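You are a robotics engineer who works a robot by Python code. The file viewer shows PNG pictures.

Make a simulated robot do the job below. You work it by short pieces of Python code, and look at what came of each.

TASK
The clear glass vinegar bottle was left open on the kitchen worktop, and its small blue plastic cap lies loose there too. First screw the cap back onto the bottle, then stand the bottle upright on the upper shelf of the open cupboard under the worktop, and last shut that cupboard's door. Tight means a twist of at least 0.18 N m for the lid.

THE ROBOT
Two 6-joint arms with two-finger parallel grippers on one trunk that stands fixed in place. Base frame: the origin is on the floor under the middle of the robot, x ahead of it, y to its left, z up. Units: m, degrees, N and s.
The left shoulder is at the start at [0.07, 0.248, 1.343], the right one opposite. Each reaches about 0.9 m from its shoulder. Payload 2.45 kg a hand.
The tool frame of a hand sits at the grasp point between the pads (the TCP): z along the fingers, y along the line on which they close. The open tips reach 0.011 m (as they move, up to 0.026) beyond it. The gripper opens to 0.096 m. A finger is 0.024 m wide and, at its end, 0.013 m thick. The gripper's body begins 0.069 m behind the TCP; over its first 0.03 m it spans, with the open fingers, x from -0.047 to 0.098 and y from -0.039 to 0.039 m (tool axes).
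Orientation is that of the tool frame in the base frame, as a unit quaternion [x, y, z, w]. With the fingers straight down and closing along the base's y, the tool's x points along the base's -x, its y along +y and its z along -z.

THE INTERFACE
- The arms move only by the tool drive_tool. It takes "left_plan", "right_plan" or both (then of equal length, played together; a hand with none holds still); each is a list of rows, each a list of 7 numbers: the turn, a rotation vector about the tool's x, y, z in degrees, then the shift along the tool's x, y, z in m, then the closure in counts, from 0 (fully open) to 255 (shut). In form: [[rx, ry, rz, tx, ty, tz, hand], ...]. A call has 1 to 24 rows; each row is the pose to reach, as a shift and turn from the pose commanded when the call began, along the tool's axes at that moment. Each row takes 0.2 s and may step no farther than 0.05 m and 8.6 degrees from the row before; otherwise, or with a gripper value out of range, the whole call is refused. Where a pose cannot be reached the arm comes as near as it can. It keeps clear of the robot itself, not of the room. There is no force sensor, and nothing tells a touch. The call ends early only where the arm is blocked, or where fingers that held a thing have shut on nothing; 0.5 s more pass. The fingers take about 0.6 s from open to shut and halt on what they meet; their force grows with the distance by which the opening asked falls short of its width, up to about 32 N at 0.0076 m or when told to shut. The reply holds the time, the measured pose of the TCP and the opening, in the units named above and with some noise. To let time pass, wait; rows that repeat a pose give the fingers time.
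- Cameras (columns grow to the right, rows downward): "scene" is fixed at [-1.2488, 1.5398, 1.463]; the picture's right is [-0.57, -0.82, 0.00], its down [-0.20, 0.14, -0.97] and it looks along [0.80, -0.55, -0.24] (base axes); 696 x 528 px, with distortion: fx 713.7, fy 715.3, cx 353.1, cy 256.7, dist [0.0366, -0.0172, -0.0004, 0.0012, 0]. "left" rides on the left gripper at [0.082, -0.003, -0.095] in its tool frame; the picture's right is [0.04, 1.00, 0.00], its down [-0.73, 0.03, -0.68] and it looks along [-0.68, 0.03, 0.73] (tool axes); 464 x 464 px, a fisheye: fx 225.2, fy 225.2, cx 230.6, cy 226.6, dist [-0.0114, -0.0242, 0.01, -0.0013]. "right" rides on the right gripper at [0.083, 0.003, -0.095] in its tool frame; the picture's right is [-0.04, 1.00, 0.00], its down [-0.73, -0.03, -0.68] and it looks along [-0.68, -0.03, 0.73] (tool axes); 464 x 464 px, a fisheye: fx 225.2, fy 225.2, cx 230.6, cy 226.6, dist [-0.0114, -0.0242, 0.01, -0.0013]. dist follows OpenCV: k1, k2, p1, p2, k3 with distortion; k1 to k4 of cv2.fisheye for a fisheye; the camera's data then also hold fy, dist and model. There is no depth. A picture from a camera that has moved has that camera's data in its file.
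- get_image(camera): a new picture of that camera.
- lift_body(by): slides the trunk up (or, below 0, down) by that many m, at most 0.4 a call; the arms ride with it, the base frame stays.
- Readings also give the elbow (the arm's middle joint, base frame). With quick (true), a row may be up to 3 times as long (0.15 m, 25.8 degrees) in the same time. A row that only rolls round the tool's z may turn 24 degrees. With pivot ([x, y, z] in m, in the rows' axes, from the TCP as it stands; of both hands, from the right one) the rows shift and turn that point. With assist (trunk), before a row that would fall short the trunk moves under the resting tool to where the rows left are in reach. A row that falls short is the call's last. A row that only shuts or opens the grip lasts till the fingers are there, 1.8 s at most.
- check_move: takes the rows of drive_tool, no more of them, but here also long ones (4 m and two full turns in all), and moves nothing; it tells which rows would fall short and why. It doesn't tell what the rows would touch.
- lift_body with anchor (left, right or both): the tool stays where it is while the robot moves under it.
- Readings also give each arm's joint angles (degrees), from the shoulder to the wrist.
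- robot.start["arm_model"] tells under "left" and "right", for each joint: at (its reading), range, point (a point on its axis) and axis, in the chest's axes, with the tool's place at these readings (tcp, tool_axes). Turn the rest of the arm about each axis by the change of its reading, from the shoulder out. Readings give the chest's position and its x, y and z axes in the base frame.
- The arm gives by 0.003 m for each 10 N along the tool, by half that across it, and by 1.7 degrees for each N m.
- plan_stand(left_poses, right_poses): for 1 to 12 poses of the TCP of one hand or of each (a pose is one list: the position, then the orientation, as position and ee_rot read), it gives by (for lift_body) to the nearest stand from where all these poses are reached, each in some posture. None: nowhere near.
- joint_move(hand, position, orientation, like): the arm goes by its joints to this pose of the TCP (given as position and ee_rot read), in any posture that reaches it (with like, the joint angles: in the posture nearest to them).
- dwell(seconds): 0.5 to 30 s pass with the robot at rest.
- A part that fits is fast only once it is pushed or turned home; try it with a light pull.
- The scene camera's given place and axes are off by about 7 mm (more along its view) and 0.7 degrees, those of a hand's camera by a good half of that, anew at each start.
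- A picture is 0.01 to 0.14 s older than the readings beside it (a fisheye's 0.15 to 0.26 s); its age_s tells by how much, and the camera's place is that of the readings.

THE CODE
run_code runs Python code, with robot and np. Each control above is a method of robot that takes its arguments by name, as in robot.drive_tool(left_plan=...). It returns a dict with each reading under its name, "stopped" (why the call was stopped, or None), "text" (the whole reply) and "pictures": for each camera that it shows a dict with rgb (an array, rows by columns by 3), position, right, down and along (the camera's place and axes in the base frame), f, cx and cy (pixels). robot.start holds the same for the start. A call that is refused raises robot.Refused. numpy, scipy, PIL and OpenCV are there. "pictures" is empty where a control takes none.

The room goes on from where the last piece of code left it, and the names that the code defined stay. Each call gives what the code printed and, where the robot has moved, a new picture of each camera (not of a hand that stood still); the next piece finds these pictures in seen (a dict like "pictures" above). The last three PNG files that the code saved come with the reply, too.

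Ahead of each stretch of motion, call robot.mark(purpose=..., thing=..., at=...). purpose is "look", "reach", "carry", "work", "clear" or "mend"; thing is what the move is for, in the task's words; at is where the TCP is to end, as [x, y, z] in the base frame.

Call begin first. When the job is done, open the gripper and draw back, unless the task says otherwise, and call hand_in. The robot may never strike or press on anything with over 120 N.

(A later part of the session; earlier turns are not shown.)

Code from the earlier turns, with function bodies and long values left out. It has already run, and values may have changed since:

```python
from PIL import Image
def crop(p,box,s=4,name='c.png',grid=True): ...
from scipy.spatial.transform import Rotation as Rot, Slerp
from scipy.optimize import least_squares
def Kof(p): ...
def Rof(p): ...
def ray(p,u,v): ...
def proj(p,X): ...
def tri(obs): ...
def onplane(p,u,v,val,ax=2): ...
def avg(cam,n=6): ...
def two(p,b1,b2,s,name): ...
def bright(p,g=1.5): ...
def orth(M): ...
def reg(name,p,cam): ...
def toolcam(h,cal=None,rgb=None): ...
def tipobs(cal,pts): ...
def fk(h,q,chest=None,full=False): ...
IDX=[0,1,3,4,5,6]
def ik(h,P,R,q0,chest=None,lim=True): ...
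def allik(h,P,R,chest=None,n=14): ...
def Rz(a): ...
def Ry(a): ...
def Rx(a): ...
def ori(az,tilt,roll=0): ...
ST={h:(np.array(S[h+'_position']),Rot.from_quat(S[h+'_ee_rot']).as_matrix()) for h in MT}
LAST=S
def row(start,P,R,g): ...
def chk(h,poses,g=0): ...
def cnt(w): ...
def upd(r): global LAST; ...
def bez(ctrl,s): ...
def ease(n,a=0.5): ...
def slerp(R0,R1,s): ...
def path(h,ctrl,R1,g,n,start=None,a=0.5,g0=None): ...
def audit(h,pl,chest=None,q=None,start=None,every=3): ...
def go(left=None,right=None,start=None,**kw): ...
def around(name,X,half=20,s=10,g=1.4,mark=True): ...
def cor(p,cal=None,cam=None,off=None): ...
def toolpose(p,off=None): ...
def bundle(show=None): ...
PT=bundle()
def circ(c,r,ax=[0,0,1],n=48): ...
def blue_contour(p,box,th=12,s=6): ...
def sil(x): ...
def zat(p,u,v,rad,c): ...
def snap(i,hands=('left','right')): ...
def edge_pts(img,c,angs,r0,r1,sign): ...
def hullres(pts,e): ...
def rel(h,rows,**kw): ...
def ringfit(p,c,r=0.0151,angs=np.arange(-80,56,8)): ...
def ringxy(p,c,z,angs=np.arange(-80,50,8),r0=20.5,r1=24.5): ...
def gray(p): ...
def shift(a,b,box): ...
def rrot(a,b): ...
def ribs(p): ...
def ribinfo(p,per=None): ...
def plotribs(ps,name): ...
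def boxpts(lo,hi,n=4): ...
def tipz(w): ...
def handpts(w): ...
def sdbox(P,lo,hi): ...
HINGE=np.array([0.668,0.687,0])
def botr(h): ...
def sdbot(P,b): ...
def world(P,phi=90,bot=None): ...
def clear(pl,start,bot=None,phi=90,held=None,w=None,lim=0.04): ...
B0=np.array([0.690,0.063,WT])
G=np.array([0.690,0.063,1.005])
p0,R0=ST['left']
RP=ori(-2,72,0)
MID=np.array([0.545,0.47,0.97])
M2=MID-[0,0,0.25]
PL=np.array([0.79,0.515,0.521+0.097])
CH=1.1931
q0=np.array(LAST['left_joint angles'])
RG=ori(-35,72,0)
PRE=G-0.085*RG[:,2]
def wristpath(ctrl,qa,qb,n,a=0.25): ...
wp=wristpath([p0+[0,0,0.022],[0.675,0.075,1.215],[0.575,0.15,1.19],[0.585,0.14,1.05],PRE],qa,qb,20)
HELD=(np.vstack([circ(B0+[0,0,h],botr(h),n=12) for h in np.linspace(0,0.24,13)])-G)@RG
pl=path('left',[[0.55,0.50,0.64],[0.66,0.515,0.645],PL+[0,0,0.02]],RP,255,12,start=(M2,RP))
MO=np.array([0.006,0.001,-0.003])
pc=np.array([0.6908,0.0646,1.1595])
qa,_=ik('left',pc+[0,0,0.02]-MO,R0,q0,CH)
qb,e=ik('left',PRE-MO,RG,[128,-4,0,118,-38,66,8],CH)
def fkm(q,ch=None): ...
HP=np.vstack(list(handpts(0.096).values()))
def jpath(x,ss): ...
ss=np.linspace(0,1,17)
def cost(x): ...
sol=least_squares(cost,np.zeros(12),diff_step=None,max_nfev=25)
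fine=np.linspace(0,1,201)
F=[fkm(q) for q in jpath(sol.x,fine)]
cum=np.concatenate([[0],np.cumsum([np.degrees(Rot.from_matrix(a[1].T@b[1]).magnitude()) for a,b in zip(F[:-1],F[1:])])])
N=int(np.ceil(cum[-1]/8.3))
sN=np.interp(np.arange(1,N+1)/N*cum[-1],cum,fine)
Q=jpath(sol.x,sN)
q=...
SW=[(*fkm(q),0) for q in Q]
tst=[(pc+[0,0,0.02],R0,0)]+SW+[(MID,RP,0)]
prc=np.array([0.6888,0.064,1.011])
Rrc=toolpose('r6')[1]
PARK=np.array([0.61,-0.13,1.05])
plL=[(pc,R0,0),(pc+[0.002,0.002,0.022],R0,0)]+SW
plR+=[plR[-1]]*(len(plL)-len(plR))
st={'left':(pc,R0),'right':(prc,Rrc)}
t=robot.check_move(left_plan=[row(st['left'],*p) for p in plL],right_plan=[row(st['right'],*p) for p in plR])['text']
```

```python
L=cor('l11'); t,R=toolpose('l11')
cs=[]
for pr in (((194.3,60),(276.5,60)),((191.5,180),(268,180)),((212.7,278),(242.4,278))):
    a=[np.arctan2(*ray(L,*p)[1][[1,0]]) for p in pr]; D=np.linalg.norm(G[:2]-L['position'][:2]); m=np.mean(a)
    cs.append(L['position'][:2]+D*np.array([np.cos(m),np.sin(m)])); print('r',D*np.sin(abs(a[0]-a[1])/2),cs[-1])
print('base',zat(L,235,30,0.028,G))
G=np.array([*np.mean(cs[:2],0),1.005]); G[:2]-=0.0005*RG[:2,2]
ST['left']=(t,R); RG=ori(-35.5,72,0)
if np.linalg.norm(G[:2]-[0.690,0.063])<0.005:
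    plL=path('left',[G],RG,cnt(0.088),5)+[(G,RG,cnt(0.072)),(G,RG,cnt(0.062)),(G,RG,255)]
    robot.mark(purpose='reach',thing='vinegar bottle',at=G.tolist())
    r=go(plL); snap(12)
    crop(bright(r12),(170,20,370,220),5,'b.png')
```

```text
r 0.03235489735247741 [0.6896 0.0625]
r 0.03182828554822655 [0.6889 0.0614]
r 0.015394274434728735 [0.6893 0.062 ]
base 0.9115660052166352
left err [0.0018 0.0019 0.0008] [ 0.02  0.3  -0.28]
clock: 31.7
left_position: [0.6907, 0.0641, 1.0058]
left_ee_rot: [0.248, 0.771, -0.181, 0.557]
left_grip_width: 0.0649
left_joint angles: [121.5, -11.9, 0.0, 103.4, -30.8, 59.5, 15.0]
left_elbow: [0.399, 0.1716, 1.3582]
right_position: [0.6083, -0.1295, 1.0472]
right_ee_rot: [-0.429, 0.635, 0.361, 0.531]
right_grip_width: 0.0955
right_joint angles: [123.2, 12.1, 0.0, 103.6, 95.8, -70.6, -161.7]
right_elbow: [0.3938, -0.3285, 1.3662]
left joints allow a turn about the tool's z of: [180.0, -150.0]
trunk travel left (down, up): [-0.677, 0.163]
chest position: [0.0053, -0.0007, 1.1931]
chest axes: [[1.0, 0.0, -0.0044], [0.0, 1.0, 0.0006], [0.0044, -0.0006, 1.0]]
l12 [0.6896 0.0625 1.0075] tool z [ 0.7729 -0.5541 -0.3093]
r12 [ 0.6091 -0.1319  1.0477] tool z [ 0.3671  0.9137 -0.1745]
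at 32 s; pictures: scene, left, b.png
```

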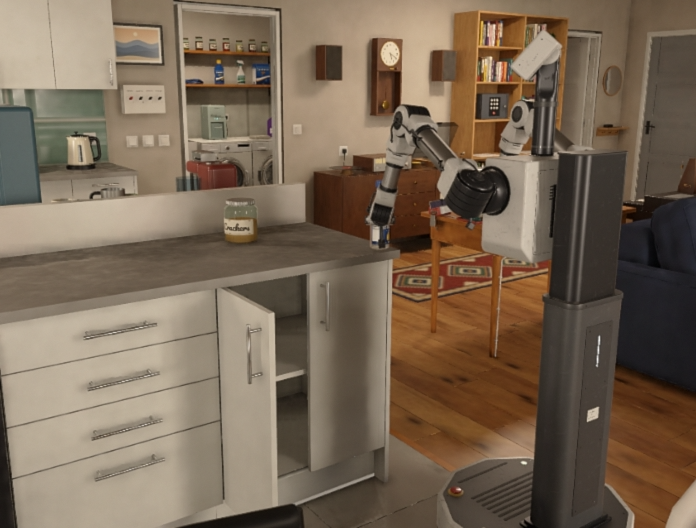

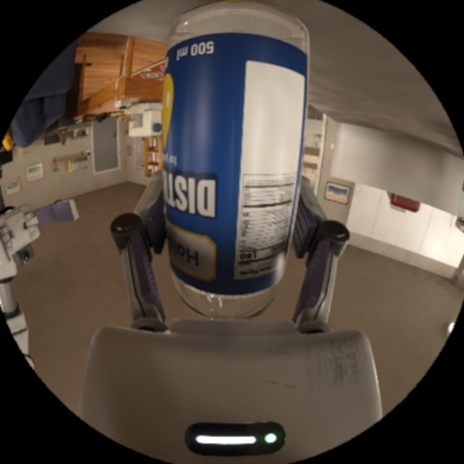

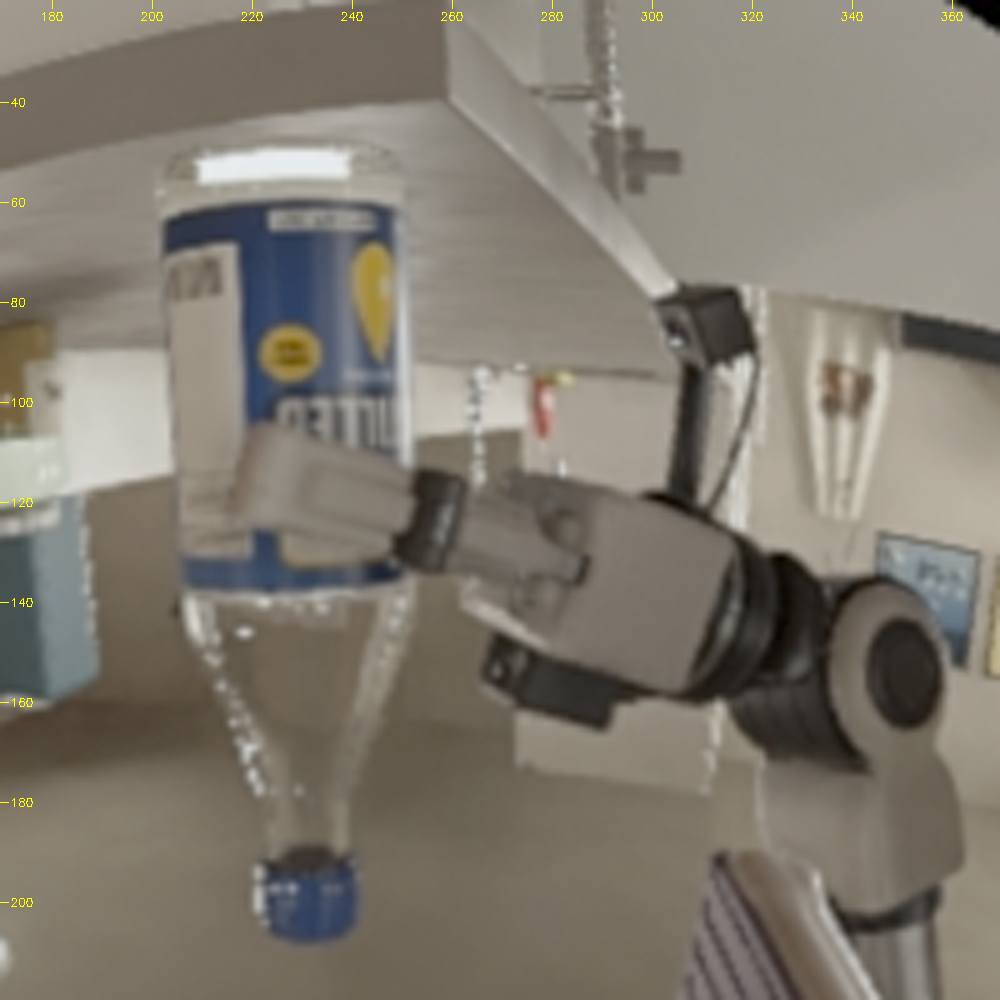

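```python
ST['left']=(np.array([0.690,0.063,1.0063]),slerp(toolpose('l12')[1],ST['left'][1],0.5)); RG0=ST['left'][1]; G0=ST['left'][0]
HELD=(np.vstack([circ(np.array([0.6895,0.0625,0.909+h]),botr(h),n=12) for h in np.linspace(0,0.238,13)])-G0)@RG0
RP=Rz(45.6)@RG0; MID=np.array([0.55,0.475,0.985])
pl=path('left',[[0.688,0.066,1.075],[0.57,0.22,1.055],[0.55,0.44,1.04],MID],RP,255,16)
q=audit('left',pl); clear(pl[1:],pl[0][:2],held=HELD,w=0.064,lim=0.06); clear([(MID-[0,0,d],RP,255) for d in np.linspace(0.02,0.28,8)],(MID,RP),held=HELD,w=0.064,lim=0.08)
t=robot.check_move(left_plan=[row(ST['left'],*p) for p in pl])['text']; print(t)
if 'every row' in t:
    robot.mark(purpose='carry',thing='vinegar bottle',at=[0.80,0.515,0.618])
    r=go(pl)
    snap(13); print('bottle in hand',shift(l12,l13,(180,150,300,280)))
    if r['stopped'] is None and np.linalg.norm(ST['left'][0]-MID)<0.008 and np.abs(shift(l12,l13,(180,30,300,100))).max()<6:
        r=upd(robot.lift_body(by=-0.28)); print(r['text'])
        snap(14); print('bottle in hand',shift(l12,l14,(180,30,300,100)))
        crop(bright(s14),(220,240,420,440),5,'a.png'); crop(bright(l14),(0,0,464,464),2,'b.png'); crop(bright(r14),(220,0,420,200),5,'c.png')
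```

```text
left 0 [0.689 0.065 1.016] [123. -13.   0. 105. -28.  59.  15.] 0.0 elbow [0.39 0.16 1.37]
left 3 [0.666 0.1   1.043] [129. -13.   0. 114. -21.  61.  13.] 0.0 elbow [0.37 0.16 1.4 ]
left 6 [0.618 0.199 1.051] [133.   1.   0. 128. -18.  67.   1.] 0.0 elbow [0.37 0.26 1.42]
left 9 [0.573 0.333 1.038] [135.  34.   0. 134. -22.  65. -24.] 0.0 elbow [0.31 0.46 1.39]
left 12 [0.553 0.436 1.012] [139.  61.   0. 130. -22.  56. -44.] 0.0 elbow [0.21 0.58 1.31]
left 15 [0.55  0.475 0.985] [135.  62.   0. 126. -22.  60. -42.] 0.0 elbow [0.22 0.58 1.29]
max step 0.0484 3.55
{('cam', 'worktop'): (0.042, 0), ('held', 'worktop'): (0.015, 0), ('held', 'rcab'): (0.047, 0)}
{('finger', 'worktop'): (0.05, 3), ('held', 'worktop'): (0.05, 3)}
every row is in reach
left err [ 0.0008  0.0026 -0.0029] [-0.29 -0.1   0.19]
clock: 36.0
left_position: [0.5508, 0.4776, 0.9821]
left_ee_rot: [-0.073, 0.806, 0.049, 0.585]
left_grip_width: 0.0649
left_joint angles: [134.5, 62.6, 0.0, 126.0, -22.3, 60.1, -41.6]
left_elbow: [0.2165, 0.5819, 1.2902]
right_position: [0.6084, -0.1271, 1.0486]
right_ee_rot: [-0.43, 0.636, 0.361, 0.53]
right_grip_width: 0.0955
right_joint angles: [123.2, 12.1, 0.0, 103.5, 95.7, -70.6, -161.6]
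right_elbow: [0.3954, -0.3279, 1.3693]
left joints allow a turn about the tool's z of: [130.0, -210.0]
trunk travel left (down, up): [-0.677, 0.163]
chest position: [0.0056, 0.0026, 1.1933]
chest axes: [[1.0, 0.0, -0.0044], [0.0, 1.0, -0.0018], [0.0044, 0.0018, 1.0]]
l13 [0.5478 0.4747 0.983 ] tool z [ 0.9365  0.1665 -0.3087]
r13 [ 0.6097 -0.1269  1.048 ] tool z [ 0.3658  0.9135 -0.1781]
bottle in hand [-0.0101 -0.1978]
clock: 39.9
left_position: [0.5511, 0.4753, 0.7026]
left_ee_rot: [-0.073, 0.806, 0.049, 0.585]
left_grip_width: 0.0649
left_joint angles: [134.5, 62.6, 0.0, 125.9, -22.2, 60.0, -41.5]
left_elbow: [0.216, 0.5834, 1.0115]
right_position: [0.6094, -0.1277, 0.7686]
right_ee_rot: [-0.429, 0.635, 0.361, 0.531]
right_grip_width: 0.0955
right_joint angles: [123.1, 12.0, 0.0, 103.3, 95.8, -70.6, -161.4]
right_elbow: [0.3952, -0.3259, 1.0888]
trunk travel left (down, up): [-0.397, 0.443]
chest position: [0.0042, 0.0013, 0.9138]
chest axes: [[1.0, 0.0, -0.0044], [0.0, 1.0, -0.0017], [0.0044, 0.0017, 1.0]]
l14 [0.5486 0.4753 0.7036] tool z [ 0.9364  0.1671 -0.3087]
r14 [ 0.6092 -0.1276  0.7679] tool z [ 0.3669  0.9132 -0.1774]
bottle in hand [-0.1526  0.2309]
at 40 s; pictures: scene, right, left, a.png, b.png, c.png
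```

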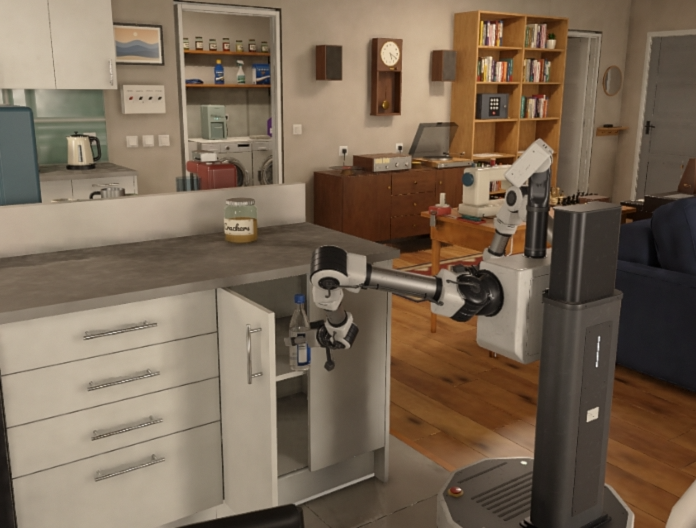

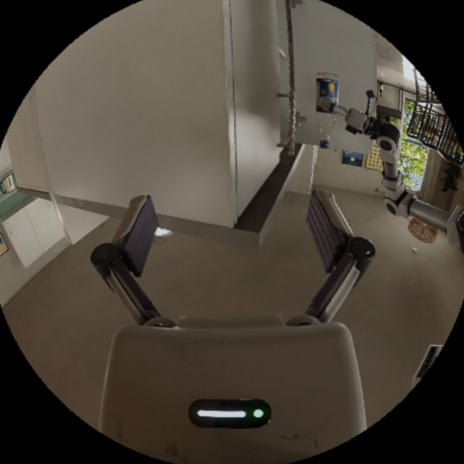

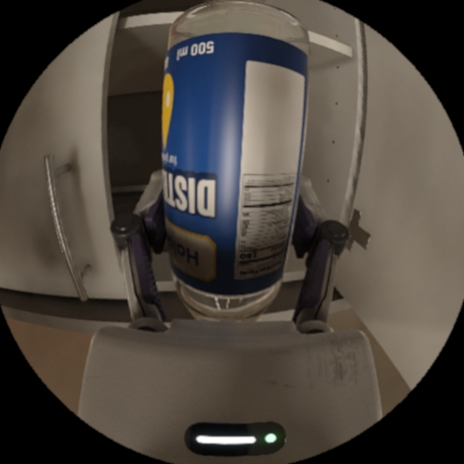

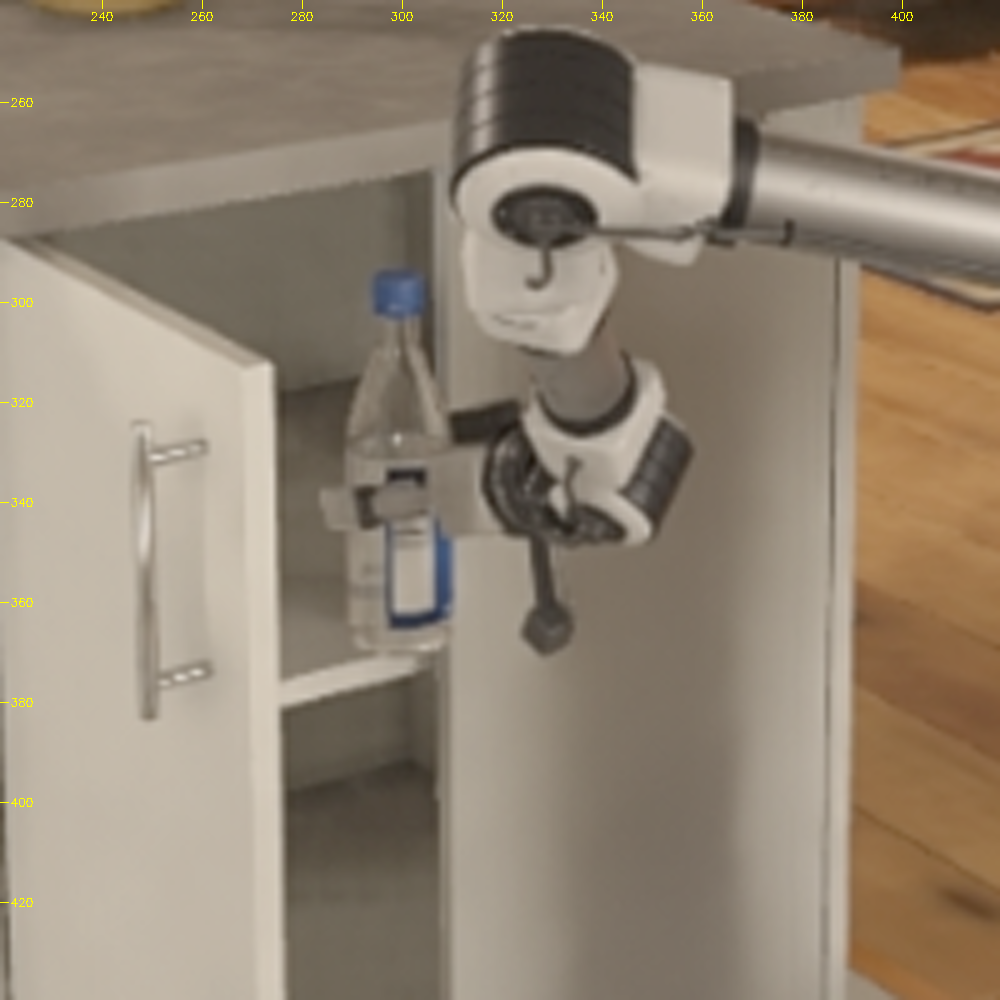

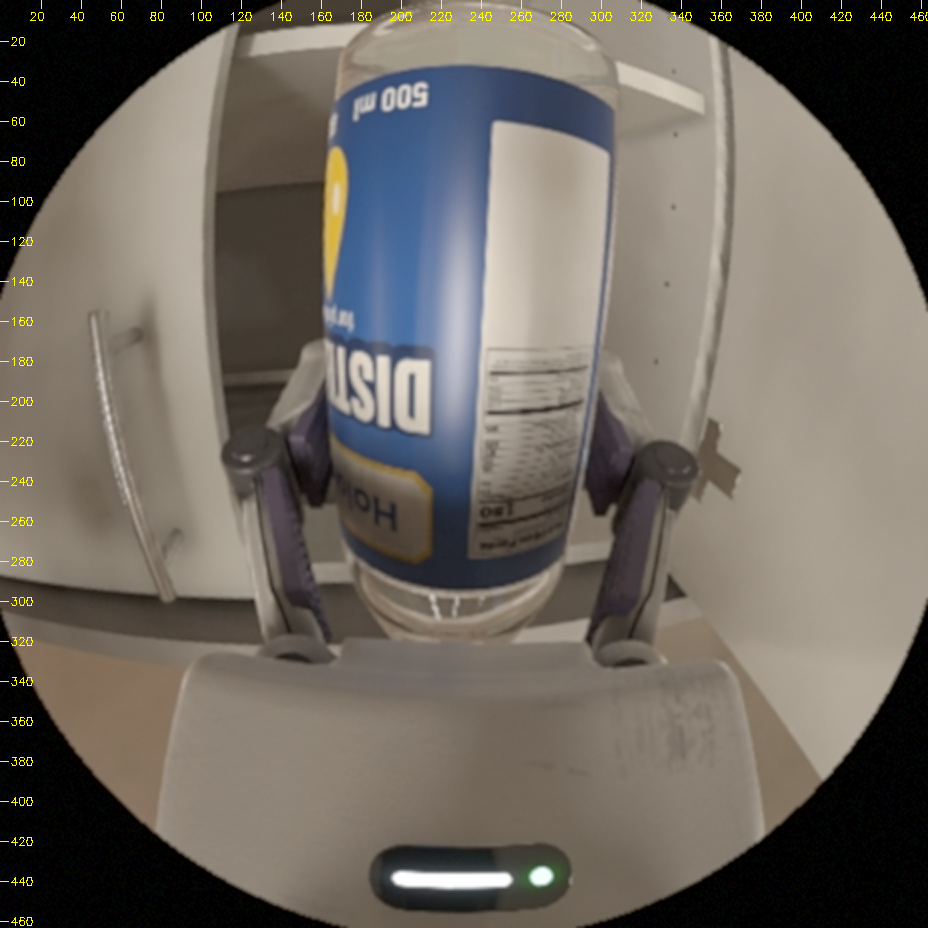

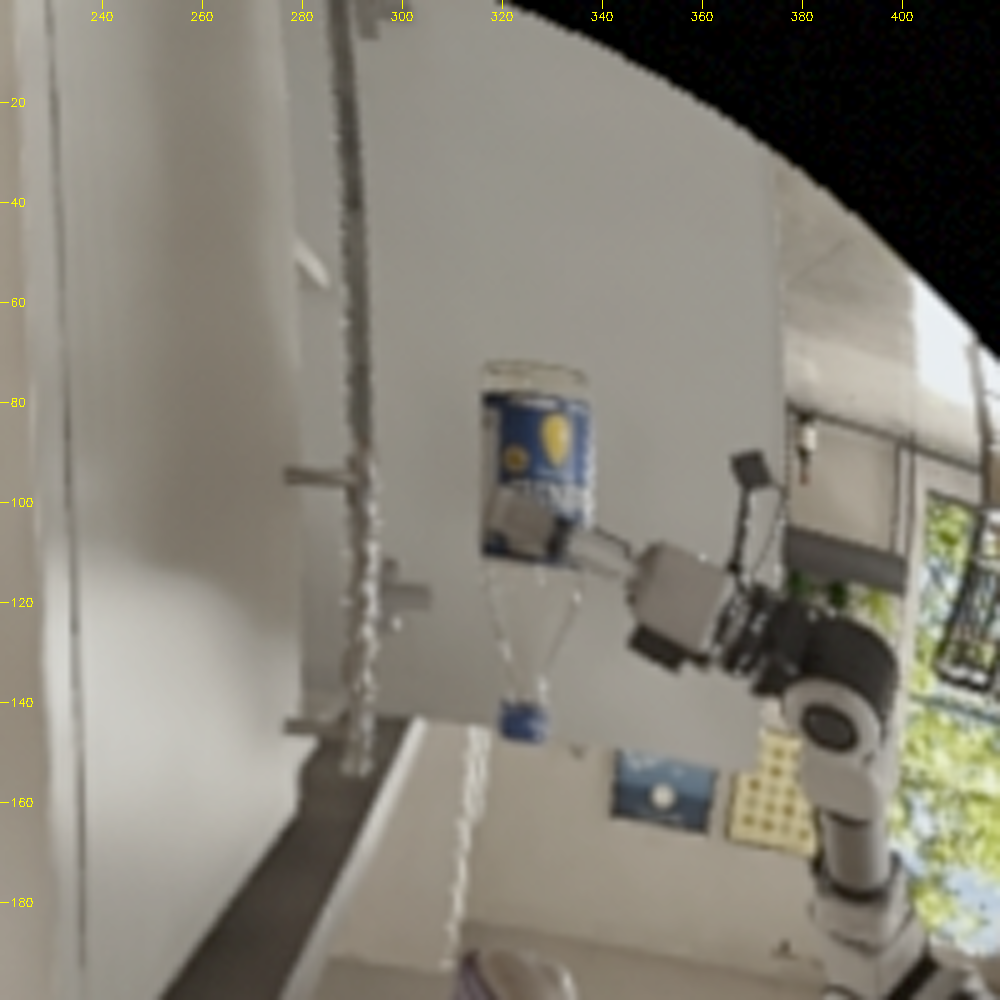

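```python
L=cor('l14'); s=cor('s0')
SC,e=tri([(L,351.7,56),(cor('l0'),276,150.3),(cor('r14'),285,57.5)]); print('shelf corner',SC,e)
for x in (0.695,0.70,0.705):
    print(x,[onplane(L,*p,x,0).round(4) for p in ((351.7,56),(312,40),(125,27.7),(168,23.3))],onplane(s,276,375.5,x,0),onplane(s,303,369,x,0))
print('rail',onplane(L,300,272,0.688,0),onplane(L,168,281,0.688,0))
print('handle',proj(L,PT['hb']),proj(L,PT['ht']),'door edge',onplane(L,102,120,0.669,0))
R14=cor('r14'); print('base r14',zat(R14,326,72,0.028,np.array([0.55,0.475])),'top',zat(R14,324,148.5,0.014,np.array([0.55,0.475])),'scene base',zat(s,300,370.3,0.029,np.array([0.55,0.475])),'top',zat(s,299.3,293.3,-0.014,np.array([0.55,0.475])))
Image.fromarray(np.hstack([crop(bright(l14),(105,0,185,70),8,None),crop(bright(l14),(295,15,375,85),8,None)])).save('a.png')
```

```text
shelf corner [0.7024 0.6694 0.5229] [[-0.4, -1.0], [0.1, 0.4], [0.3, 0.2]]
0.695 [array([0.695 , 0.6639, 0.5283]), array([0.695 , 0.5981, 0.527 ]), array([0.695 , 0.3751, 0.5296]), array([0.695 , 0.425 , 0.5303])] [0.695  0.4786 0.5249] [0.695  0.3745 0.5234]
0.7 [array([0.7   , 0.6681, 0.5257]), array([0.7   , 0.601 , 0.5243]), array([0.7   , 0.3735, 0.527 ]), array([0.7   , 0.4245, 0.5277])] [0.7    0.4759 0.5225] [0.7    0.3715 0.5209]
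0.705 [array([0.705 , 0.6723, 0.523 ]), array([0.705 , 0.6039, 0.5216]), array([0.705 , 0.3719, 0.5244]), array([0.705 , 0.4239, 0.525 ])] [0.705  0.4732 0.5201] [0.705  0.3685 0.5185]
rail [0.688  0.6177 0.8587] [0.688  0.4223 0.855 ]
handle [ 44.5681 153.5101] [ 81.4341 300.0673] door edge [0.669  0.3669 0.6464]
base r14 0.6039531643131497 top 0.8376566495452658 scene base 0.6043860296873239 top 0.8385891188406173
at 40 s; pictures: a.png
```

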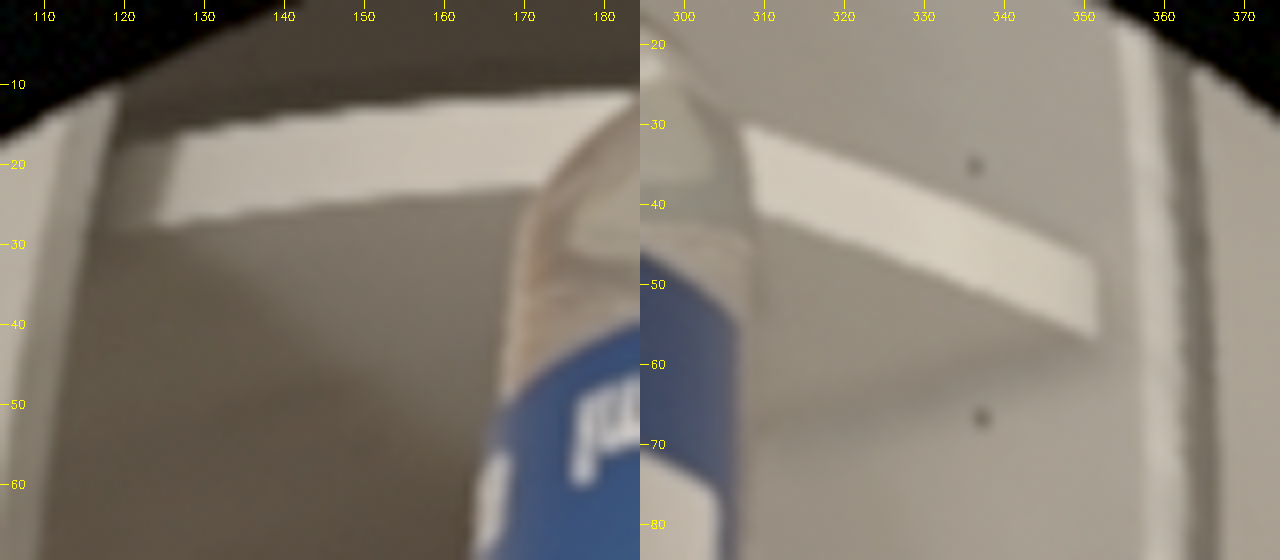

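```python
ST['left']=(np.array([0.550,0.4753,0.703]),slerp(toolpose('l14')[1],ST['left'][1],0.5))
PL=np.array([0.80,0.52,0.6195])
pl=path('left',[[0.62,0.49,0.655],[0.79,0.52,0.665],PL+[0,0,0.013]],RP,255,11,a=0.7)+[(PL+[0,0,d],RP,255) for d in (0.007,0.003,0)]
q=audit('left',pl); clear(pl[:10],ST['left'],held=HELD,w=0.064,lim=0.07)
t=robot.check_move(left_plan=[row(ST['left'],*p) for p in pl])['text']; print(t)
if 'every row' in t:
    robot.mark(purpose='carry',thing='vinegar bottle',at=PL.tolist())
    r=go(pl); snap(15); print('bottle in hand',shift(l14,l15,(180,30,300,100)))
    crop(bright(s15),(250,265,360,400),7,'a.png'); crop(bright(l15),(100,0,380,130),4,'b.png')
```

```text
left 0 [0.56  0.477 0.697] [131.  58.   0. 124. -23.  61. -36.] 0.0 elbow [0.24 0.57 1.02]
left 3 [0.639 0.493 0.671] [120.  42.   0. 107. -22.  58. -16.] 0.0 elbow [0.33 0.5  1.03]
left 6 [0.75  0.512 0.654] [108.  30.   0.  80. -21.  45.   1.] 0.0 elbow [0.39 0.43 0.98]
left 9 [0.798 0.52  0.637] [ 99.  26.   0.  63. -23.  37.   9.] 0.0 elbow [0.41 0.41 0.94]
left 12 [0.8   0.52  0.622] [ 97.  25.   0.  61. -23.  37.  11.] 0.0 elbow [0.41 0.41 0.92]
left 13 [0.8  0.52 0.62] [ 96.  25.   0.  60. -23.  37.  11.] 0.0 elbow [0.41 0.41 0.92]
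max step 0.0399 0.04
{('cam', 'shelf'): (0.041, 9), ('held', 'worktop'): (0.057, 2), ('held', 'shelf'): (0.018, 9), ('held', 'rail'): (0.043, 4)}
every row is in reach
left err [0.0006 0.0018 0.0015] [-0.06 -0.08  0.08]
clock: 42.9
left_position: [0.8006, 0.5218, 0.621]
left_ee_rot: [-0.071, 0.806, 0.05, 0.585]
left_grip_width: 0.0649
left_joint angles: [96.7, 25.4, 0.0, 60.1, -23.2, 37.2, 11.4]
left_elbow: [0.4099, 0.4089, 0.9221]
right_position: [0.6089, -0.1281, 0.7685]
right_ee_rot: [-0.429, 0.635, 0.361, 0.531]
right_grip_width: 0.0955
right_joint angles: [123.2, 12.0, 0.0, 103.5, 95.9, -70.6, -161.6]
right_elbow: [0.3944, -0.3279, 1.0906]
left joints allow a turn about the tool's z of: [180.0, -160.0]
trunk travel left (down, up): [-0.397, 0.443]
chest position: [0.0037, 0.0005, 0.9125]
chest axes: [[1.0, 0.0, -0.0047], [0.0, 1.0, -0.0007], [0.0047, 0.0007, 1.0]]
l15 [0.7994 0.5187 0.6214] tool z [ 0.9369  0.1621 -0.3096]
r15 [ 0.6088 -0.1281  0.7679] tool z [ 0.3671  0.9132 -0.1768]
bottle in hand [ 0.0295 -0.2075]
at 43 s; pictures: scene, left, a.png, b.png
```

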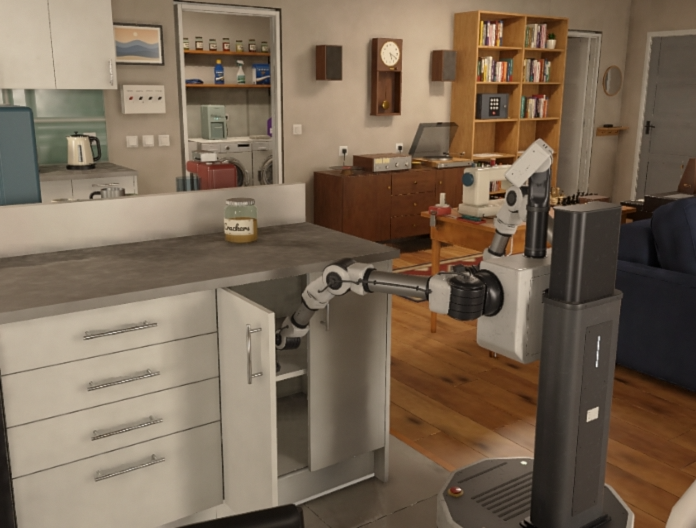

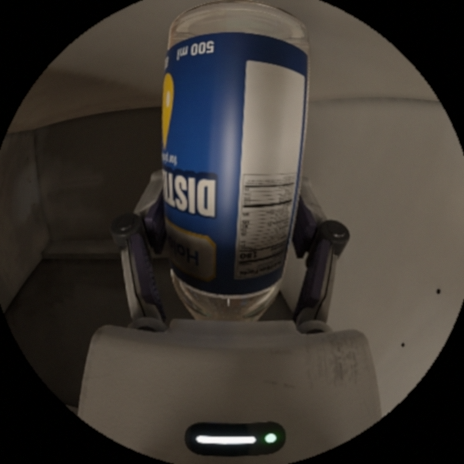

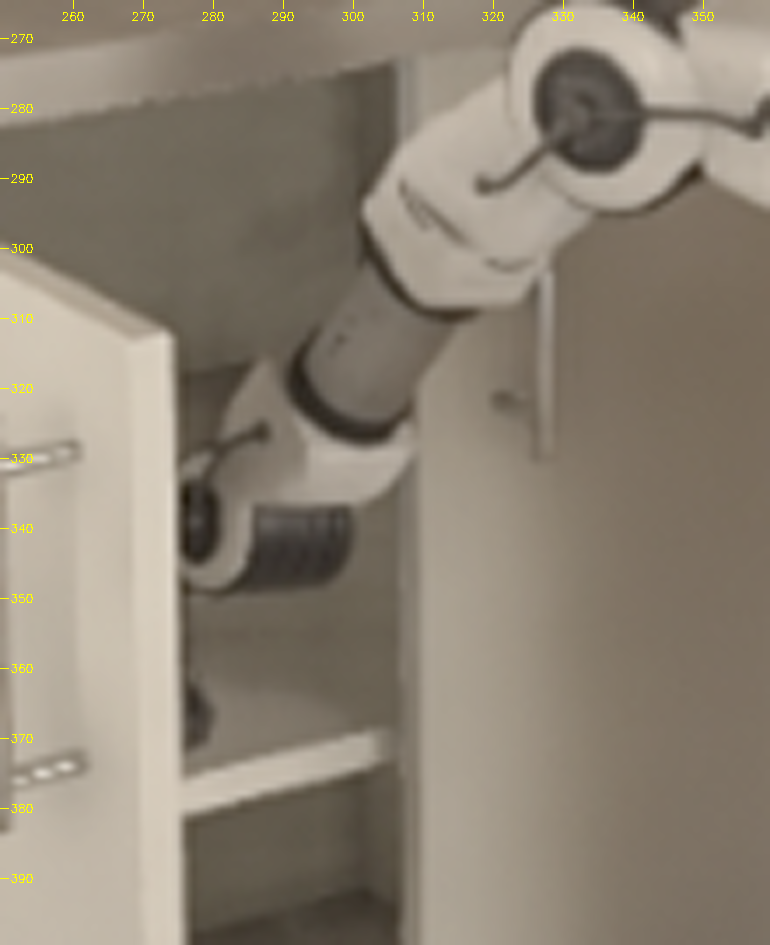

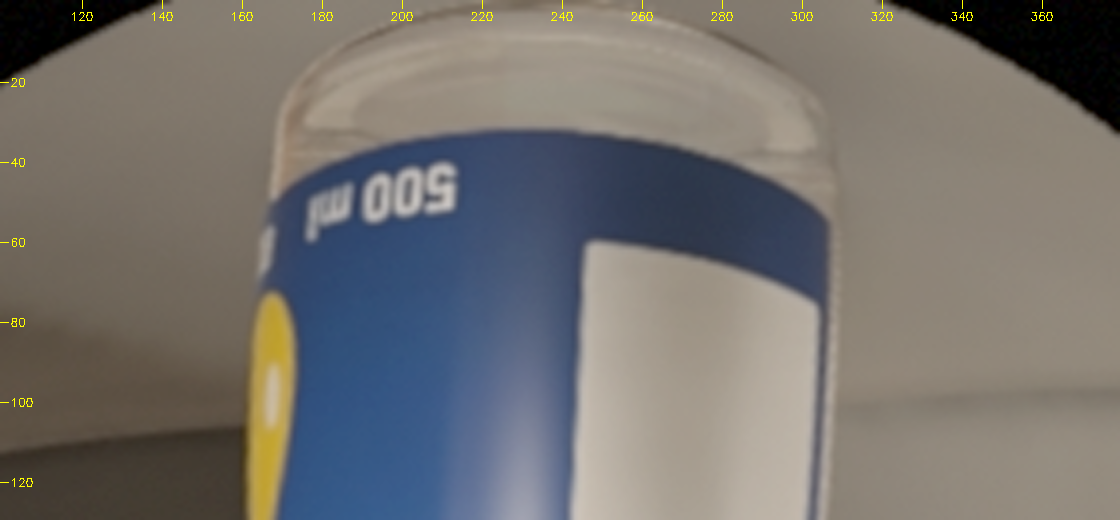

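```python
OUT=np.array([0.62,0.49,0.69])
pl=[(PL,RP,0)]+path('left',[PL-0.11*RP[:,2],OUT],RP,0,7,start=(PL,RP),g0=0,a=0.6)
clear(pl[1:],(PL,RP),bot=[0.80,0.52,0.523],lim=0.05)
robot.mark(purpose='clear',thing='vinegar bottle',at=OUT.tolist())
r=go(pl,start={'left':(PL,RP)}); snap(16)
crop(bright(l16),(80,0,380,320),3,'a.png')
def pushpose(phi,rho=0.205,gap=0.0):
    s=1-np.clip(phi,0,90)/90; R=ori(-45+45*s,35+30*s,0); zc=0.825-0.015*s
    n=np.array([-np.cos(np.radians(phi)),np.sin(np.radians(phi)),0]); u=np.array([-np.sin(np.radians(phi)),-np.cos(np.radians(phi)),0])
    P=HINGE+rho*u+[0,0,zc]-0.027*R[:,2]; F=P+handpts(0.0)['finger']@R.T
    return P+n*(gap-((F-HINGE)@n).min()),R,255
P1,R1,_=pushpose(90,gap=0.02); print(P1)
app=path('left',[[0.52,0.47,0.76],[0.53,0.50,1.02],[0.46,0.74,1.06],[0.445,0.765,0.92],P1],R1,255,19)
q=audit('left',app,every=1); clear(app,ST['left'],lim=0.06)
phis=90*(1-ease(19,0.6)); push=[pushpose(f) for f in phis]
q=audit('left',push,q=q,start=(P1,R1),every=2); clear(push,(P1,R1),phi=phis,lim=0.06)
```

```text
{('finger', 'bottle'): (0.016, 0), ('knuckle', 'bottle'): (0.027, 0), ('body', 'bottle'): (0.038, 0), ('cam', 'shelf'): (0.027, 0)}
left err [-0.0001  0.0013 -0.0011] [-0.17  0.07  0.01]
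clock: 46.1
left_position: [0.6199, 0.4913, 0.6889]
left_ee_rot: [-0.071, 0.807, 0.049, 0.584]
left_grip_width: 0.0956
left_joint angles: [124.9, 46.4, 0.0, 111.7, -22.2, 57.4, -22.1]
left_elbow: [0.299, 0.5221, 1.0397]
right_position: [0.6075, -0.128, 0.7672]
right_ee_rot: [-0.429, 0.635, 0.361, 0.531]
right_grip_width: 0.0955
right_joint angles: [123.0, 12.0, 0.0, 103.2, 95.8, -70.6, -161.5]
right_elbow: [0.3935, -0.3274, 1.087]
left joints allow a turn about the tool's z of: [150.0, -190.0]
trunk travel left (down, up): [-0.397, 0.443]
chest position: [0.0032, 0.0006, 0.9133]
chest axes: [[1.0, 0.0, -0.004], [-0.0001, 1.0, -0.001], [0.004, 0.001, 1.0]]
l16 [0.618  0.4901 0.6903] tool z [ 0.9365  0.1629 -0.3107]
r16 [ 0.6087 -0.1281  0.7687] tool z [ 0.3667  0.9132 -0.1776]
[0.452  0.7348 0.8471]
left 0 [0.606 0.489 0.701] [130.  51.   0. 115. -22.  54. -29.] 0.0 elbow [0.27 0.54 1.04]
left 1 [0.59  0.487 0.721] [137.  58.   0. 119. -20.  48. -39.] 0.0 elbow [0.23 0.57 1.04]
left 2 [0.575 0.488 0.747] [150.  70.   0. 122. -10.  39. -61.] 0.0 elbow [0.16 0.6  1.01]
left 3 [0.561 0.492 0.78 ] [ 170.   89.    0.  123.   23.   38. -110.] 7.5 elbow [0.1  0.62 0.92]
left 4 [0.547 0.503 0.818] [ 170.   79.    0.  122.   31.   34. -109.] 32.8 elbow [0.11 0.62 0.98]
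left 5 [0.534 0.519 0.858] [ 170.   70.    0.  116.   46.   26. -117.] 61.5 elbow [0.12 0.6  1.03]
left 6 [0.522 0.542 0.895] [ 170.   65.    0.  104.   94.   20. -163.] 86.9 elbow [0.13 0.59 1.07]
left 7 [0.511 0.57  0.927] [ 170.   61.    0.  100.  104.   22. -172.] 108.9 elbow [0.13 0.58 1.09]
left 8 [0.499 0.602 0.952] [ 170.   59.    0.   97.  105.   25. -172.] 136.8 elbow [0.13 0.57 1.1 ]
left 9 [0.488 0.635 0.967] [ 170.   58.    0.   95.  104.   28. -172.] 165.5 elbow [0.13 0.57 1.1 ]
left 10 [0.478 0.667 0.971] [ 170.   59.    0.   94.  101.   31. -172.] 192.1 elbow [0.13 0.57 1.1 ]
left 11 [0.469 0.694 0.966] [ 170.   60.    0.   93.   98.   34. -172.] 214.9 elbow [0.13 0.57 1.09]
left 12 [0.462 0.716 0.953] [ 170.   62.    0.   93.   95.   36. -172.] 233.1 elbow [0.13 0.58 1.08]
left 13 [0.457 0.731 0.935] [ 170.   64.    0.   94.   92.   38. -172.] 246.7 elbow [0.13 0.59 1.07]
left 14 [0.453 0.74  0.914] [ 170.   66.    0.   96.   89.   40. -172.] 256.0 elbow [0.13 0.59 1.06]
left 15 [0.451 0.743 0.893] [ 170.   68.    0.   98.   87.   42. -172.] 261.7 elbow [0.12 0.6  1.05]
left 16 [0.451 0.742 0.874] [ 170.   70.    0.  100.   85.   44. -172.] 264.9 elbow [0.12 0.6  1.04]
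left 17 [0.451 0.739 0.859] [ 170.   71.    0.  102.   83.   45. -172.] 266.4 elbow [0.12 0.6  1.03]
left 18 [0.452 0.735 0.847] [ 170.   71.    0.  103.   83.   47. -172.] 267.1 elbow [0.12 0.6  1.03]
max step 0.0456 4.3
{('finger', 'door'): (0.02, 18), ('finger', 'handle'): (0.035, 18), ('knuckle', 'door'): (0.03, 18), ('knuckle', 'handle'): (0.028, 18), ('body', 'door'): (0.054, 18), ('body', 'handle'): (0.05, 18), ('cam', 'door'): (0.037, 8), ('cam', 'handle'): (0.059, 18)}
left 0 [0.451 0.706 0.847] [ 170.   71.    0.  105.   84.   46. -172.] 249.9 elbow [0.12 0.6  1.03]
left 1 [0.45  0.695 0.846] [ 170.   71.    0.  106.   86.   45. -172.] 240.0 elbow [0.12 0.6  1.03]
left 2 [0.45  0.681 0.845] [ 170.   71.    0.  106.   87.   44. -172.] 227.7 elbow [0.12 0.6  1.03]
left 3 [0.452 0.664 0.844] [ 170.   71.    0.  106.   88.   42. -172.] 213.2 elbow [0.12 0.6  1.03]
left 4 [0.454 0.646 0.842] [ 170.   71.    0.  107.   90.   40. -172.] 196.6 elbow [0.12 0.6  1.03]
left 5 [0.459 0.627 0.841] [ 170.   71.    0.  107.   91.   38. -172.] 178.3 elbow [0.12 0.6  1.03]
left 6 [0.467 0.607 0.839] [ 170.   71.    0.  107.   92.   36. -172.] 158.3 elbow [0.12 0.6  1.03]
left 7 [0.476 0.587 0.837] [ 170.   71.    0.  108.   94.   33. -172.] 137.1 elbow [0.12 0.6  1.03]
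left 8 [0.488 0.568 0.836] [ 170.   71.    0.  108.   95.   31. -172.] 115.0 elbow [0.12 0.6  1.03]
left 9 [0.502 0.55  0.834] [ 170.   72.    0.  108.   95.   28. -172.] 92.5 elbow [0.12 0.6  1.02]
left 10 [0.518 0.534 0.832] [ 170.   72.    0.  108.   96.   25. -172.] 70.5 elbow [0.12 0.61 1.02]
left 11 [0.536 0.52  0.83 ] [ 170.   73.    0.  108.   97.   23. -172.] 50.6 elbow [0.12 0.61 1.02]
left 12 [0.554 0.508 0.829] [ 170.   73.    0.  110.   84.   21. -158.] 33.7 elbow [0.12 0.61 1.01]
left 13 [0.571 0.499 0.827] [ 170.   74.    0.  113.   67.   21. -140.] 16.1 elbow [0.12 0.61 1.01]
left 14 [0.589 0.492 0.826] [ 169.   73.    0.  114.   53.   21. -125.] 0.0 elbow [0.12 0.61 1.01]
left 16 [0.618 0.485 0.823] [157.  59.   0. 113.   7.  19. -67.] 0.0 elbow [0.17 0.57 1.08]
left 18 [0.638 0.482 0.821] [151.  53.   0. 111.  -7.  23. -46.] 0.0 elbow [0.21 0.55 1.1 ]
max step 0.0285 3.7
{('finger', 'worktop'): (0.036, 18), ('finger', 'rail'): (0.034, 18), ('finger', 'door'): (-0.0, 16), ('finger', 'handle'): (0.033, 2), ('knuckle', 'worktop'): (0.031, 18), ('knuckle', 'rail'): (0.054, 18), ('knuckle', 'door'): (0.011, 0), ('knuckle', 'handle'): (0.025, 5), ('body', 'worktop'): (0.035, 18), ('body', 'door'): (0.04, 0), ('body', 'handle'): (0.037, 6), ('cam', 'handle'): (0.044, 0)}
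at 46 s; pictures: scene, left, a.png
```

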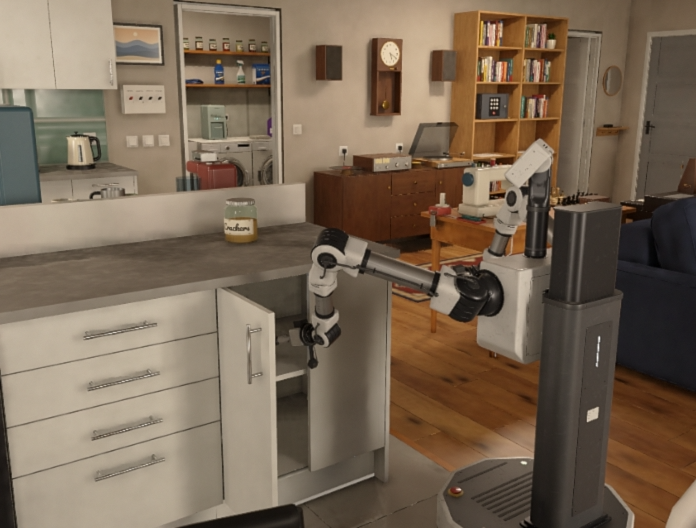

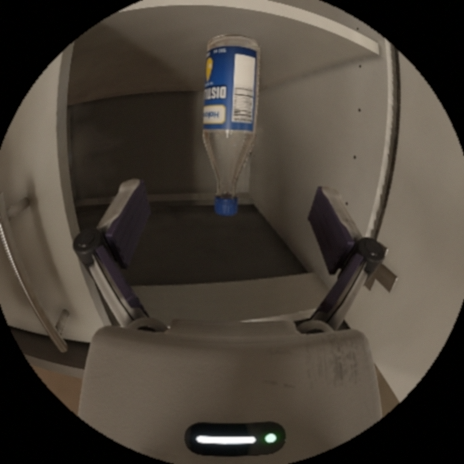

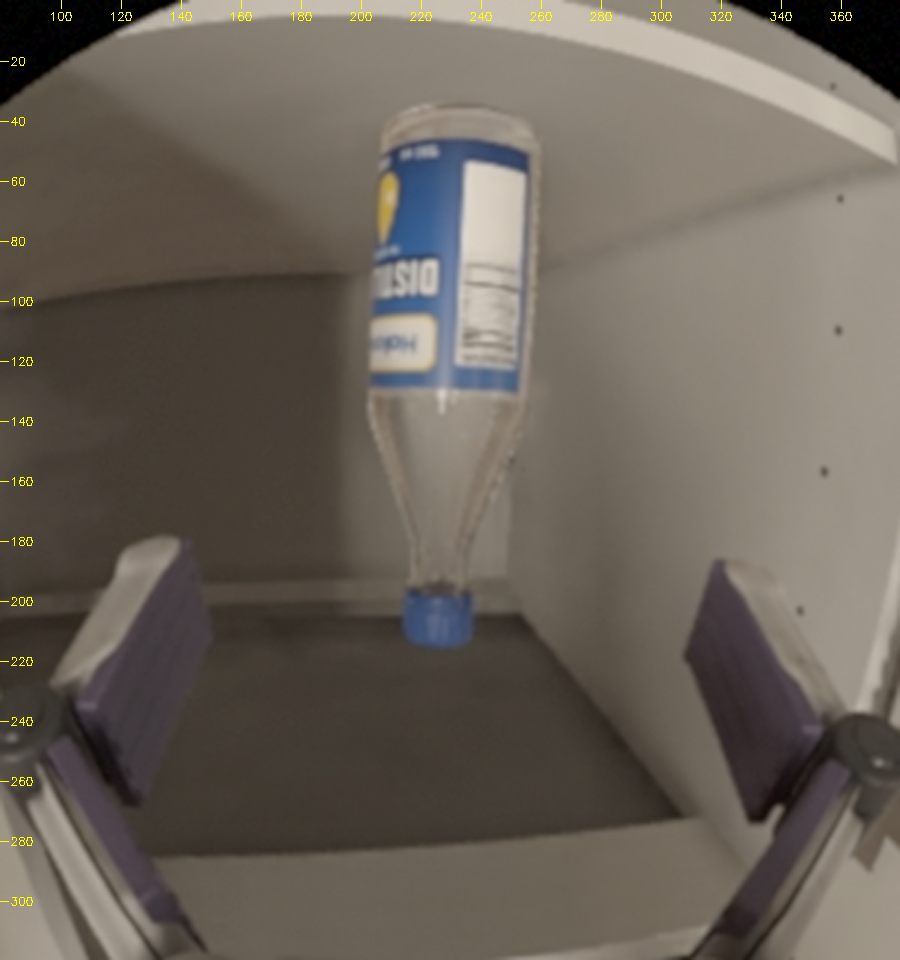

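```python
BK=np.array([0.565,0.505,0.70]); RK=ori(5,66,0)
pl0=path('left',[BK],RK,120,3); q=audit('left',pl0); clear(pl0,ST['left'],lim=0.06)
for up in (0.24,0.30):
    ch=0.913+up; print('chest',ch)
    st=(BK+[0,0,up],RK); clear([(BK+[0,0,d],RK,120) for d in np.linspace(0.02,up,8)],(BK,RK),lim=0.06)
    app=path('left',[[0.52,0.60,1.0],[0.46,0.75,1.0],[0.447,0.755,0.92],P1],R1,255,13,start=st,g0=120)
    q2=audit('left',app,chest=ch,q=q,start=st,every=2); clear(app,st,lim=0.06)
    q2=audit('left',push,chest=ch,q=q2,start=(P1,R1),every=3)
```

```text
left 0 [0.604 0.495 0.692] [129.  52.   0. 114. -23.  53. -28.] 0.0 elbow [0.27 0.54 1.03]
left 2 [0.565 0.505 0.7  ] [143.  71.   0. 119. -17.  39. -54.] 0.0 elbow [0.17 0.6  0.99]
max step 0.0235 3.09
{}
chest 1.153
{('finger', 'worktop'): (0.036, 6)}
left 0 [0.556 0.523 0.95 ] [159.  90.   0. 117.   9.  31. -98.] 5.9 elbow [0.1  0.62 1.14]
left 1 [0.545 0.549 0.962] [ 162.   90.    0.  112.   23.   26. -113.] 29.9 elbow [0.1  0.62 1.14]
left 2 [0.53  0.581 0.971] [ 166.   90.    0.  104.   55.   21. -147.] 52.7 elbow [0.1  0.62 1.15]
left 3 [0.515 0.616 0.977] [ 167.   89.    0.   98.   79.   22. -172.] 70.6 elbow [0.1  0.62 1.15]
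left 4 [0.499 0.652 0.978] [ 164.   86.    0.   96.   79.   22. -172.] 97.2 elbow [0.11 0.62 1.17]
left 5 [0.484 0.684 0.972] [ 160.   85.    0.   94.   77.   20. -172.] 126.0 elbow [0.11 0.62 1.18]
left 6 [0.472 0.71  0.96 ] [ 153.   83.    0.   91.   75.   13. -172.] 151.0 elbow [0.12 0.62 1.18]
left 7 [0.462 0.728 0.943] [ 142.   81.    0.   87.   71.    1. -172.] 168.2 elbow [0.13 0.62 1.18]
left 8 [0.456 0.738 0.922] [163.  90.   0.  58. -37. -62. -83.] 10.9 elbow [0.1  0.62 1.14]
left 9 [0.453 0.742 0.9  ] [170.  95.   0.  58. -48. -66. -82.] 1.1 elbow [0.1  0.62 1.12]
left 10 [0.451 0.741 0.879] [170.  96.   0.  59. -51. -67. -84.] 11.8 elbow [0.09 0.62 1.11]
left 11 [0.451 0.738 0.861] [170.  97.   0.  60. -54. -68. -84.] 20.6 elbow [0.09 0.62 1.1 ]
left 12 [0.452 0.735 0.847] [170.  98.   0.  61. -57. -68. -85.] 27.2 elbow [0.09 0.62 1.09]
max step 0.039 5.6
{('finger', 'worktop'): (0.052, 0), ('finger', 'door'): (0.02, 12), ('finger', 'handle'): (0.035, 12), ('knuckle', 'door'): (0.03, 12), ('knuckle', 'handle'): (0.028, 12), ('body', 'door'): (0.054, 12), ('body', 'handle'): (0.05, 12), ('cam', 'door'): (0.056, 3), ('cam', 'handle'): (0.059, 12)}
left 0 [0.451 0.706 0.847] [170.  99.   0.  64. -58. -67. -81.] 11.7 elbow [0.09 0.62 1.09]
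left 1 [0.45  0.695 0.846] [170. 100.   0.  65. -57. -66. -79.] 3.7 elbow [0.09 0.62 1.09]
left 3 [0.452 0.664 0.844] [152.  90.   0.  72. -35. -50. -84.] 6.5 elbow [0.1  0.62 1.14]
left 4 [0.454 0.646 0.842] [151.  90.   0.  75. -34. -46. -83.] 14.1 elbow [0.1  0.62 1.14]
left 5 [0.459 0.627 0.841] [150.  90.   0.  79. -33. -40. -80.] 19.9 elbow [0.1  0.62 1.14]
left 6 [0.467 0.607 0.839] [148.  90.   0.  84. -32. -34. -78.] 22.9 elbow [0.1  0.62 1.14]
left 7 [0.476 0.587 0.837] [148.  90.   0.  89. -33. -26. -74.] 22.2 elbow [0.1  0.62 1.14]
left 8 [0.488 0.568 0.836] [147.  90.   0.  94. -35. -18. -69.] 17.1 elbow [0.1  0.62 1.14]
left 9 [0.502 0.55  0.834] [146.  90.   0.  99. -42. -10. -60.] 7.5 elbow [0.1  0.62 1.14]
left 10 [0.518 0.534 0.832] [ 136.   80.    0.  102.   79.   -8. -172.] 1.4 elbow [0.14 0.62 1.18]
left 11 [0.536 0.52  0.83 ] [ 127.   70.    0.   99.   90.  -20. -172.] 19.2 elbow [0.19 0.6  1.21]
left 12 [0.554 0.508 0.829] [ 120.   61.    0.   97.  100.  -29. -172.] 29.5 elbow [0.24 0.58 1.22]
left 13 [0.571 0.499 0.827] [ 115.   55.    0.   95.  108.  -36. -172.] 35.4 elbow [0.28 0.56 1.22]
left 14 [0.589 0.492 0.826] [ 112.   50.    0.   94.  116.  -40. -172.] 38.4 elbow [0.3  0.54 1.21]
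left 15 [0.604 0.488 0.824] [ 109.   46.    0.   92.  122.  -44. -172.] 39.2 elbow [0.32 0.52 1.21]
left 16 [0.618 0.485 0.823] [ 107.   43.    0.   91.  127.  -47. -172.] 38.9 elbow [0.34 0.51 1.2 ]
left 17 [0.63  0.483 0.822] [ 106.   41.    0.   90.  131.  -48. -172.] 37.9 elbow [0.35 0.49 1.2 ]
left 18 [0.638 0.482 0.821] [ 105.   39.    0.   89.  134.  -50. -172.] 36.9 elbow [0.36 0.49 1.2 ]
max step 0.0285 3.7
chest 1.213
{('finger', 'worktop'): (0.036, 5)}
left 0 [0.556 0.523 1.   ] [157.  90.   0. 117.   6.  30. -95.] 2.4 elbow [0.1  0.62 1.2 ]
left 1 [0.545 0.549 1.   ] [ 158.   90.    0.  112.   14.   24. -104.] 22.8 elbow [0.1  0.62 1.2 ]
left 2 [0.53  0.581 0.998] [ 159.   90.    0.  104.   38.   15. -131.] 42.7 elbow [0.1  0.62 1.2 ]
left 3 [0.515 0.616 0.995] [ 157.   89.    0.   96.   78.   10. -172.] 57.8 elbow [0.1  0.62 1.21]
left 4 [0.499 0.652 0.988] [ 152.   86.    0.   94.   77.    7. -172.] 81.0 elbow [0.11 0.62 1.22]
left 5 [0.484 0.684 0.977] [ 145.   84.    0.   90.   75.    0. -172.] 105.8 elbow [0.12 0.62 1.23]
left 6 [0.472 0.71  0.962] [156.  90.   0.  65. -27. -46. -82.] 29.4 elbow [0.1  0.62 1.2 ]
left 7 [0.462 0.728 0.944] [154.  90.   0.  62. -26. -50. -87.] 11.9 elbow [0.1  0.62 1.2 ]
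left 8 [0.456 0.738 0.922] [168.  98.   0.  59. -47. -59. -82.] 0.0 elbow [0.09 0.62 1.15]
left 9 [0.453 0.742 0.9  ] [170. 101.   0.  58. -52. -63. -84.] 12.1 elbow [0.09 0.62 1.14]
left 10 [0.451 0.741 0.879] [170. 102.   0.  59. -56. -64. -85.] 23.6 elbow [0.09 0.62 1.13]
left 11 [0.451 0.738 0.861] [170. 103.   0.  60. -59. -64. -86.] 32.9 elbow [0.09 0.61 1.12]
left 12 [0.452 0.735 0.847] [170. 104.   0.  60. -61. -64. -87.] 40.0 elbow [0.08 0.61 1.12]
max step 0.0393 5.6
{('finger', 'door'): (0.02, 12), ('finger', 'handle'): (0.035, 12), ('knuckle', 'door'): (0.03, 12), ('knuckle', 'handle'): (0.028, 12), ('body', 'door'): (0.054, 12), ('body', 'handle'): (0.05, 12), ('cam', 'handle'): (0.059, 12)}
left 0 [0.451 0.706 0.847] [170. 105.   0.  64. -62. -63. -83.] 24.7 elbow [0.08 0.61 1.11]
left 1 [0.45  0.695 0.846] [170. 106.   0.  65. -62. -62. -82.] 16.8 elbow [0.08 0.61 1.11]
left 2 [0.45  0.681 0.845] [170. 107.   0.  66. -62. -61. -79.] 7.8 elbow [0.08 0.61 1.1 ]
left 3 [0.452 0.664 0.844] [169. 107.   0.  69. -61. -58. -77.] 0.0 elbow [0.08 0.61 1.1 ]
left 6 [0.467 0.607 0.839] [155. 102.   0.  84. -51. -35. -70.] 0.0 elbow [0.07 0.62 1.13]
left 9 [0.502 0.55  0.834] [161. 112.   0.  94. -82. -26. -40.] 0.0 elbow [0.05 0.6  1.07]
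left 12 [0.554 0.508 0.829] [ 170.  126.    0.   98. -117.  -28.  -12.] 8.4 elbow [0.06 0.55 0.99]
left 13 [0.571 0.499 0.827] [ 170.  128.    0.   99. -126.  -26.   -4.] 22.5 elbow [0.06 0.54 0.98]
left 14 [0.589 0.492 0.826] [ 170.  131.    0.  100. -134.  -25.    3.] 36.8 elbow [0.06 0.53 0.97]
left 15 [0.604 0.488 0.824] [ 170.  133.    0.  101. -141.  -24.    9.] 50.5 elbow [0.06 0.52 0.96]
left 16 [0.618 0.485 0.823] [ 170.  134.    0.  101. -147.  -23.   13.] 62.9 elbow [0.06 0.52 0.95]
left 17 [0.63  0.483 0.822] [ 170.  135.    0.  101. -152.  -22.   17.] 73.3 elbow [0.05 0.51 0.95]
left 18 [0.638 0.482 0.821] [ 170.  136.    0.  101. -155.  -21.   20.] 81.2 elbow [0.05 0.51 0.94]
max step 0.0285 3.7
at 46 s; pictures: none, as the robot has not moved
```

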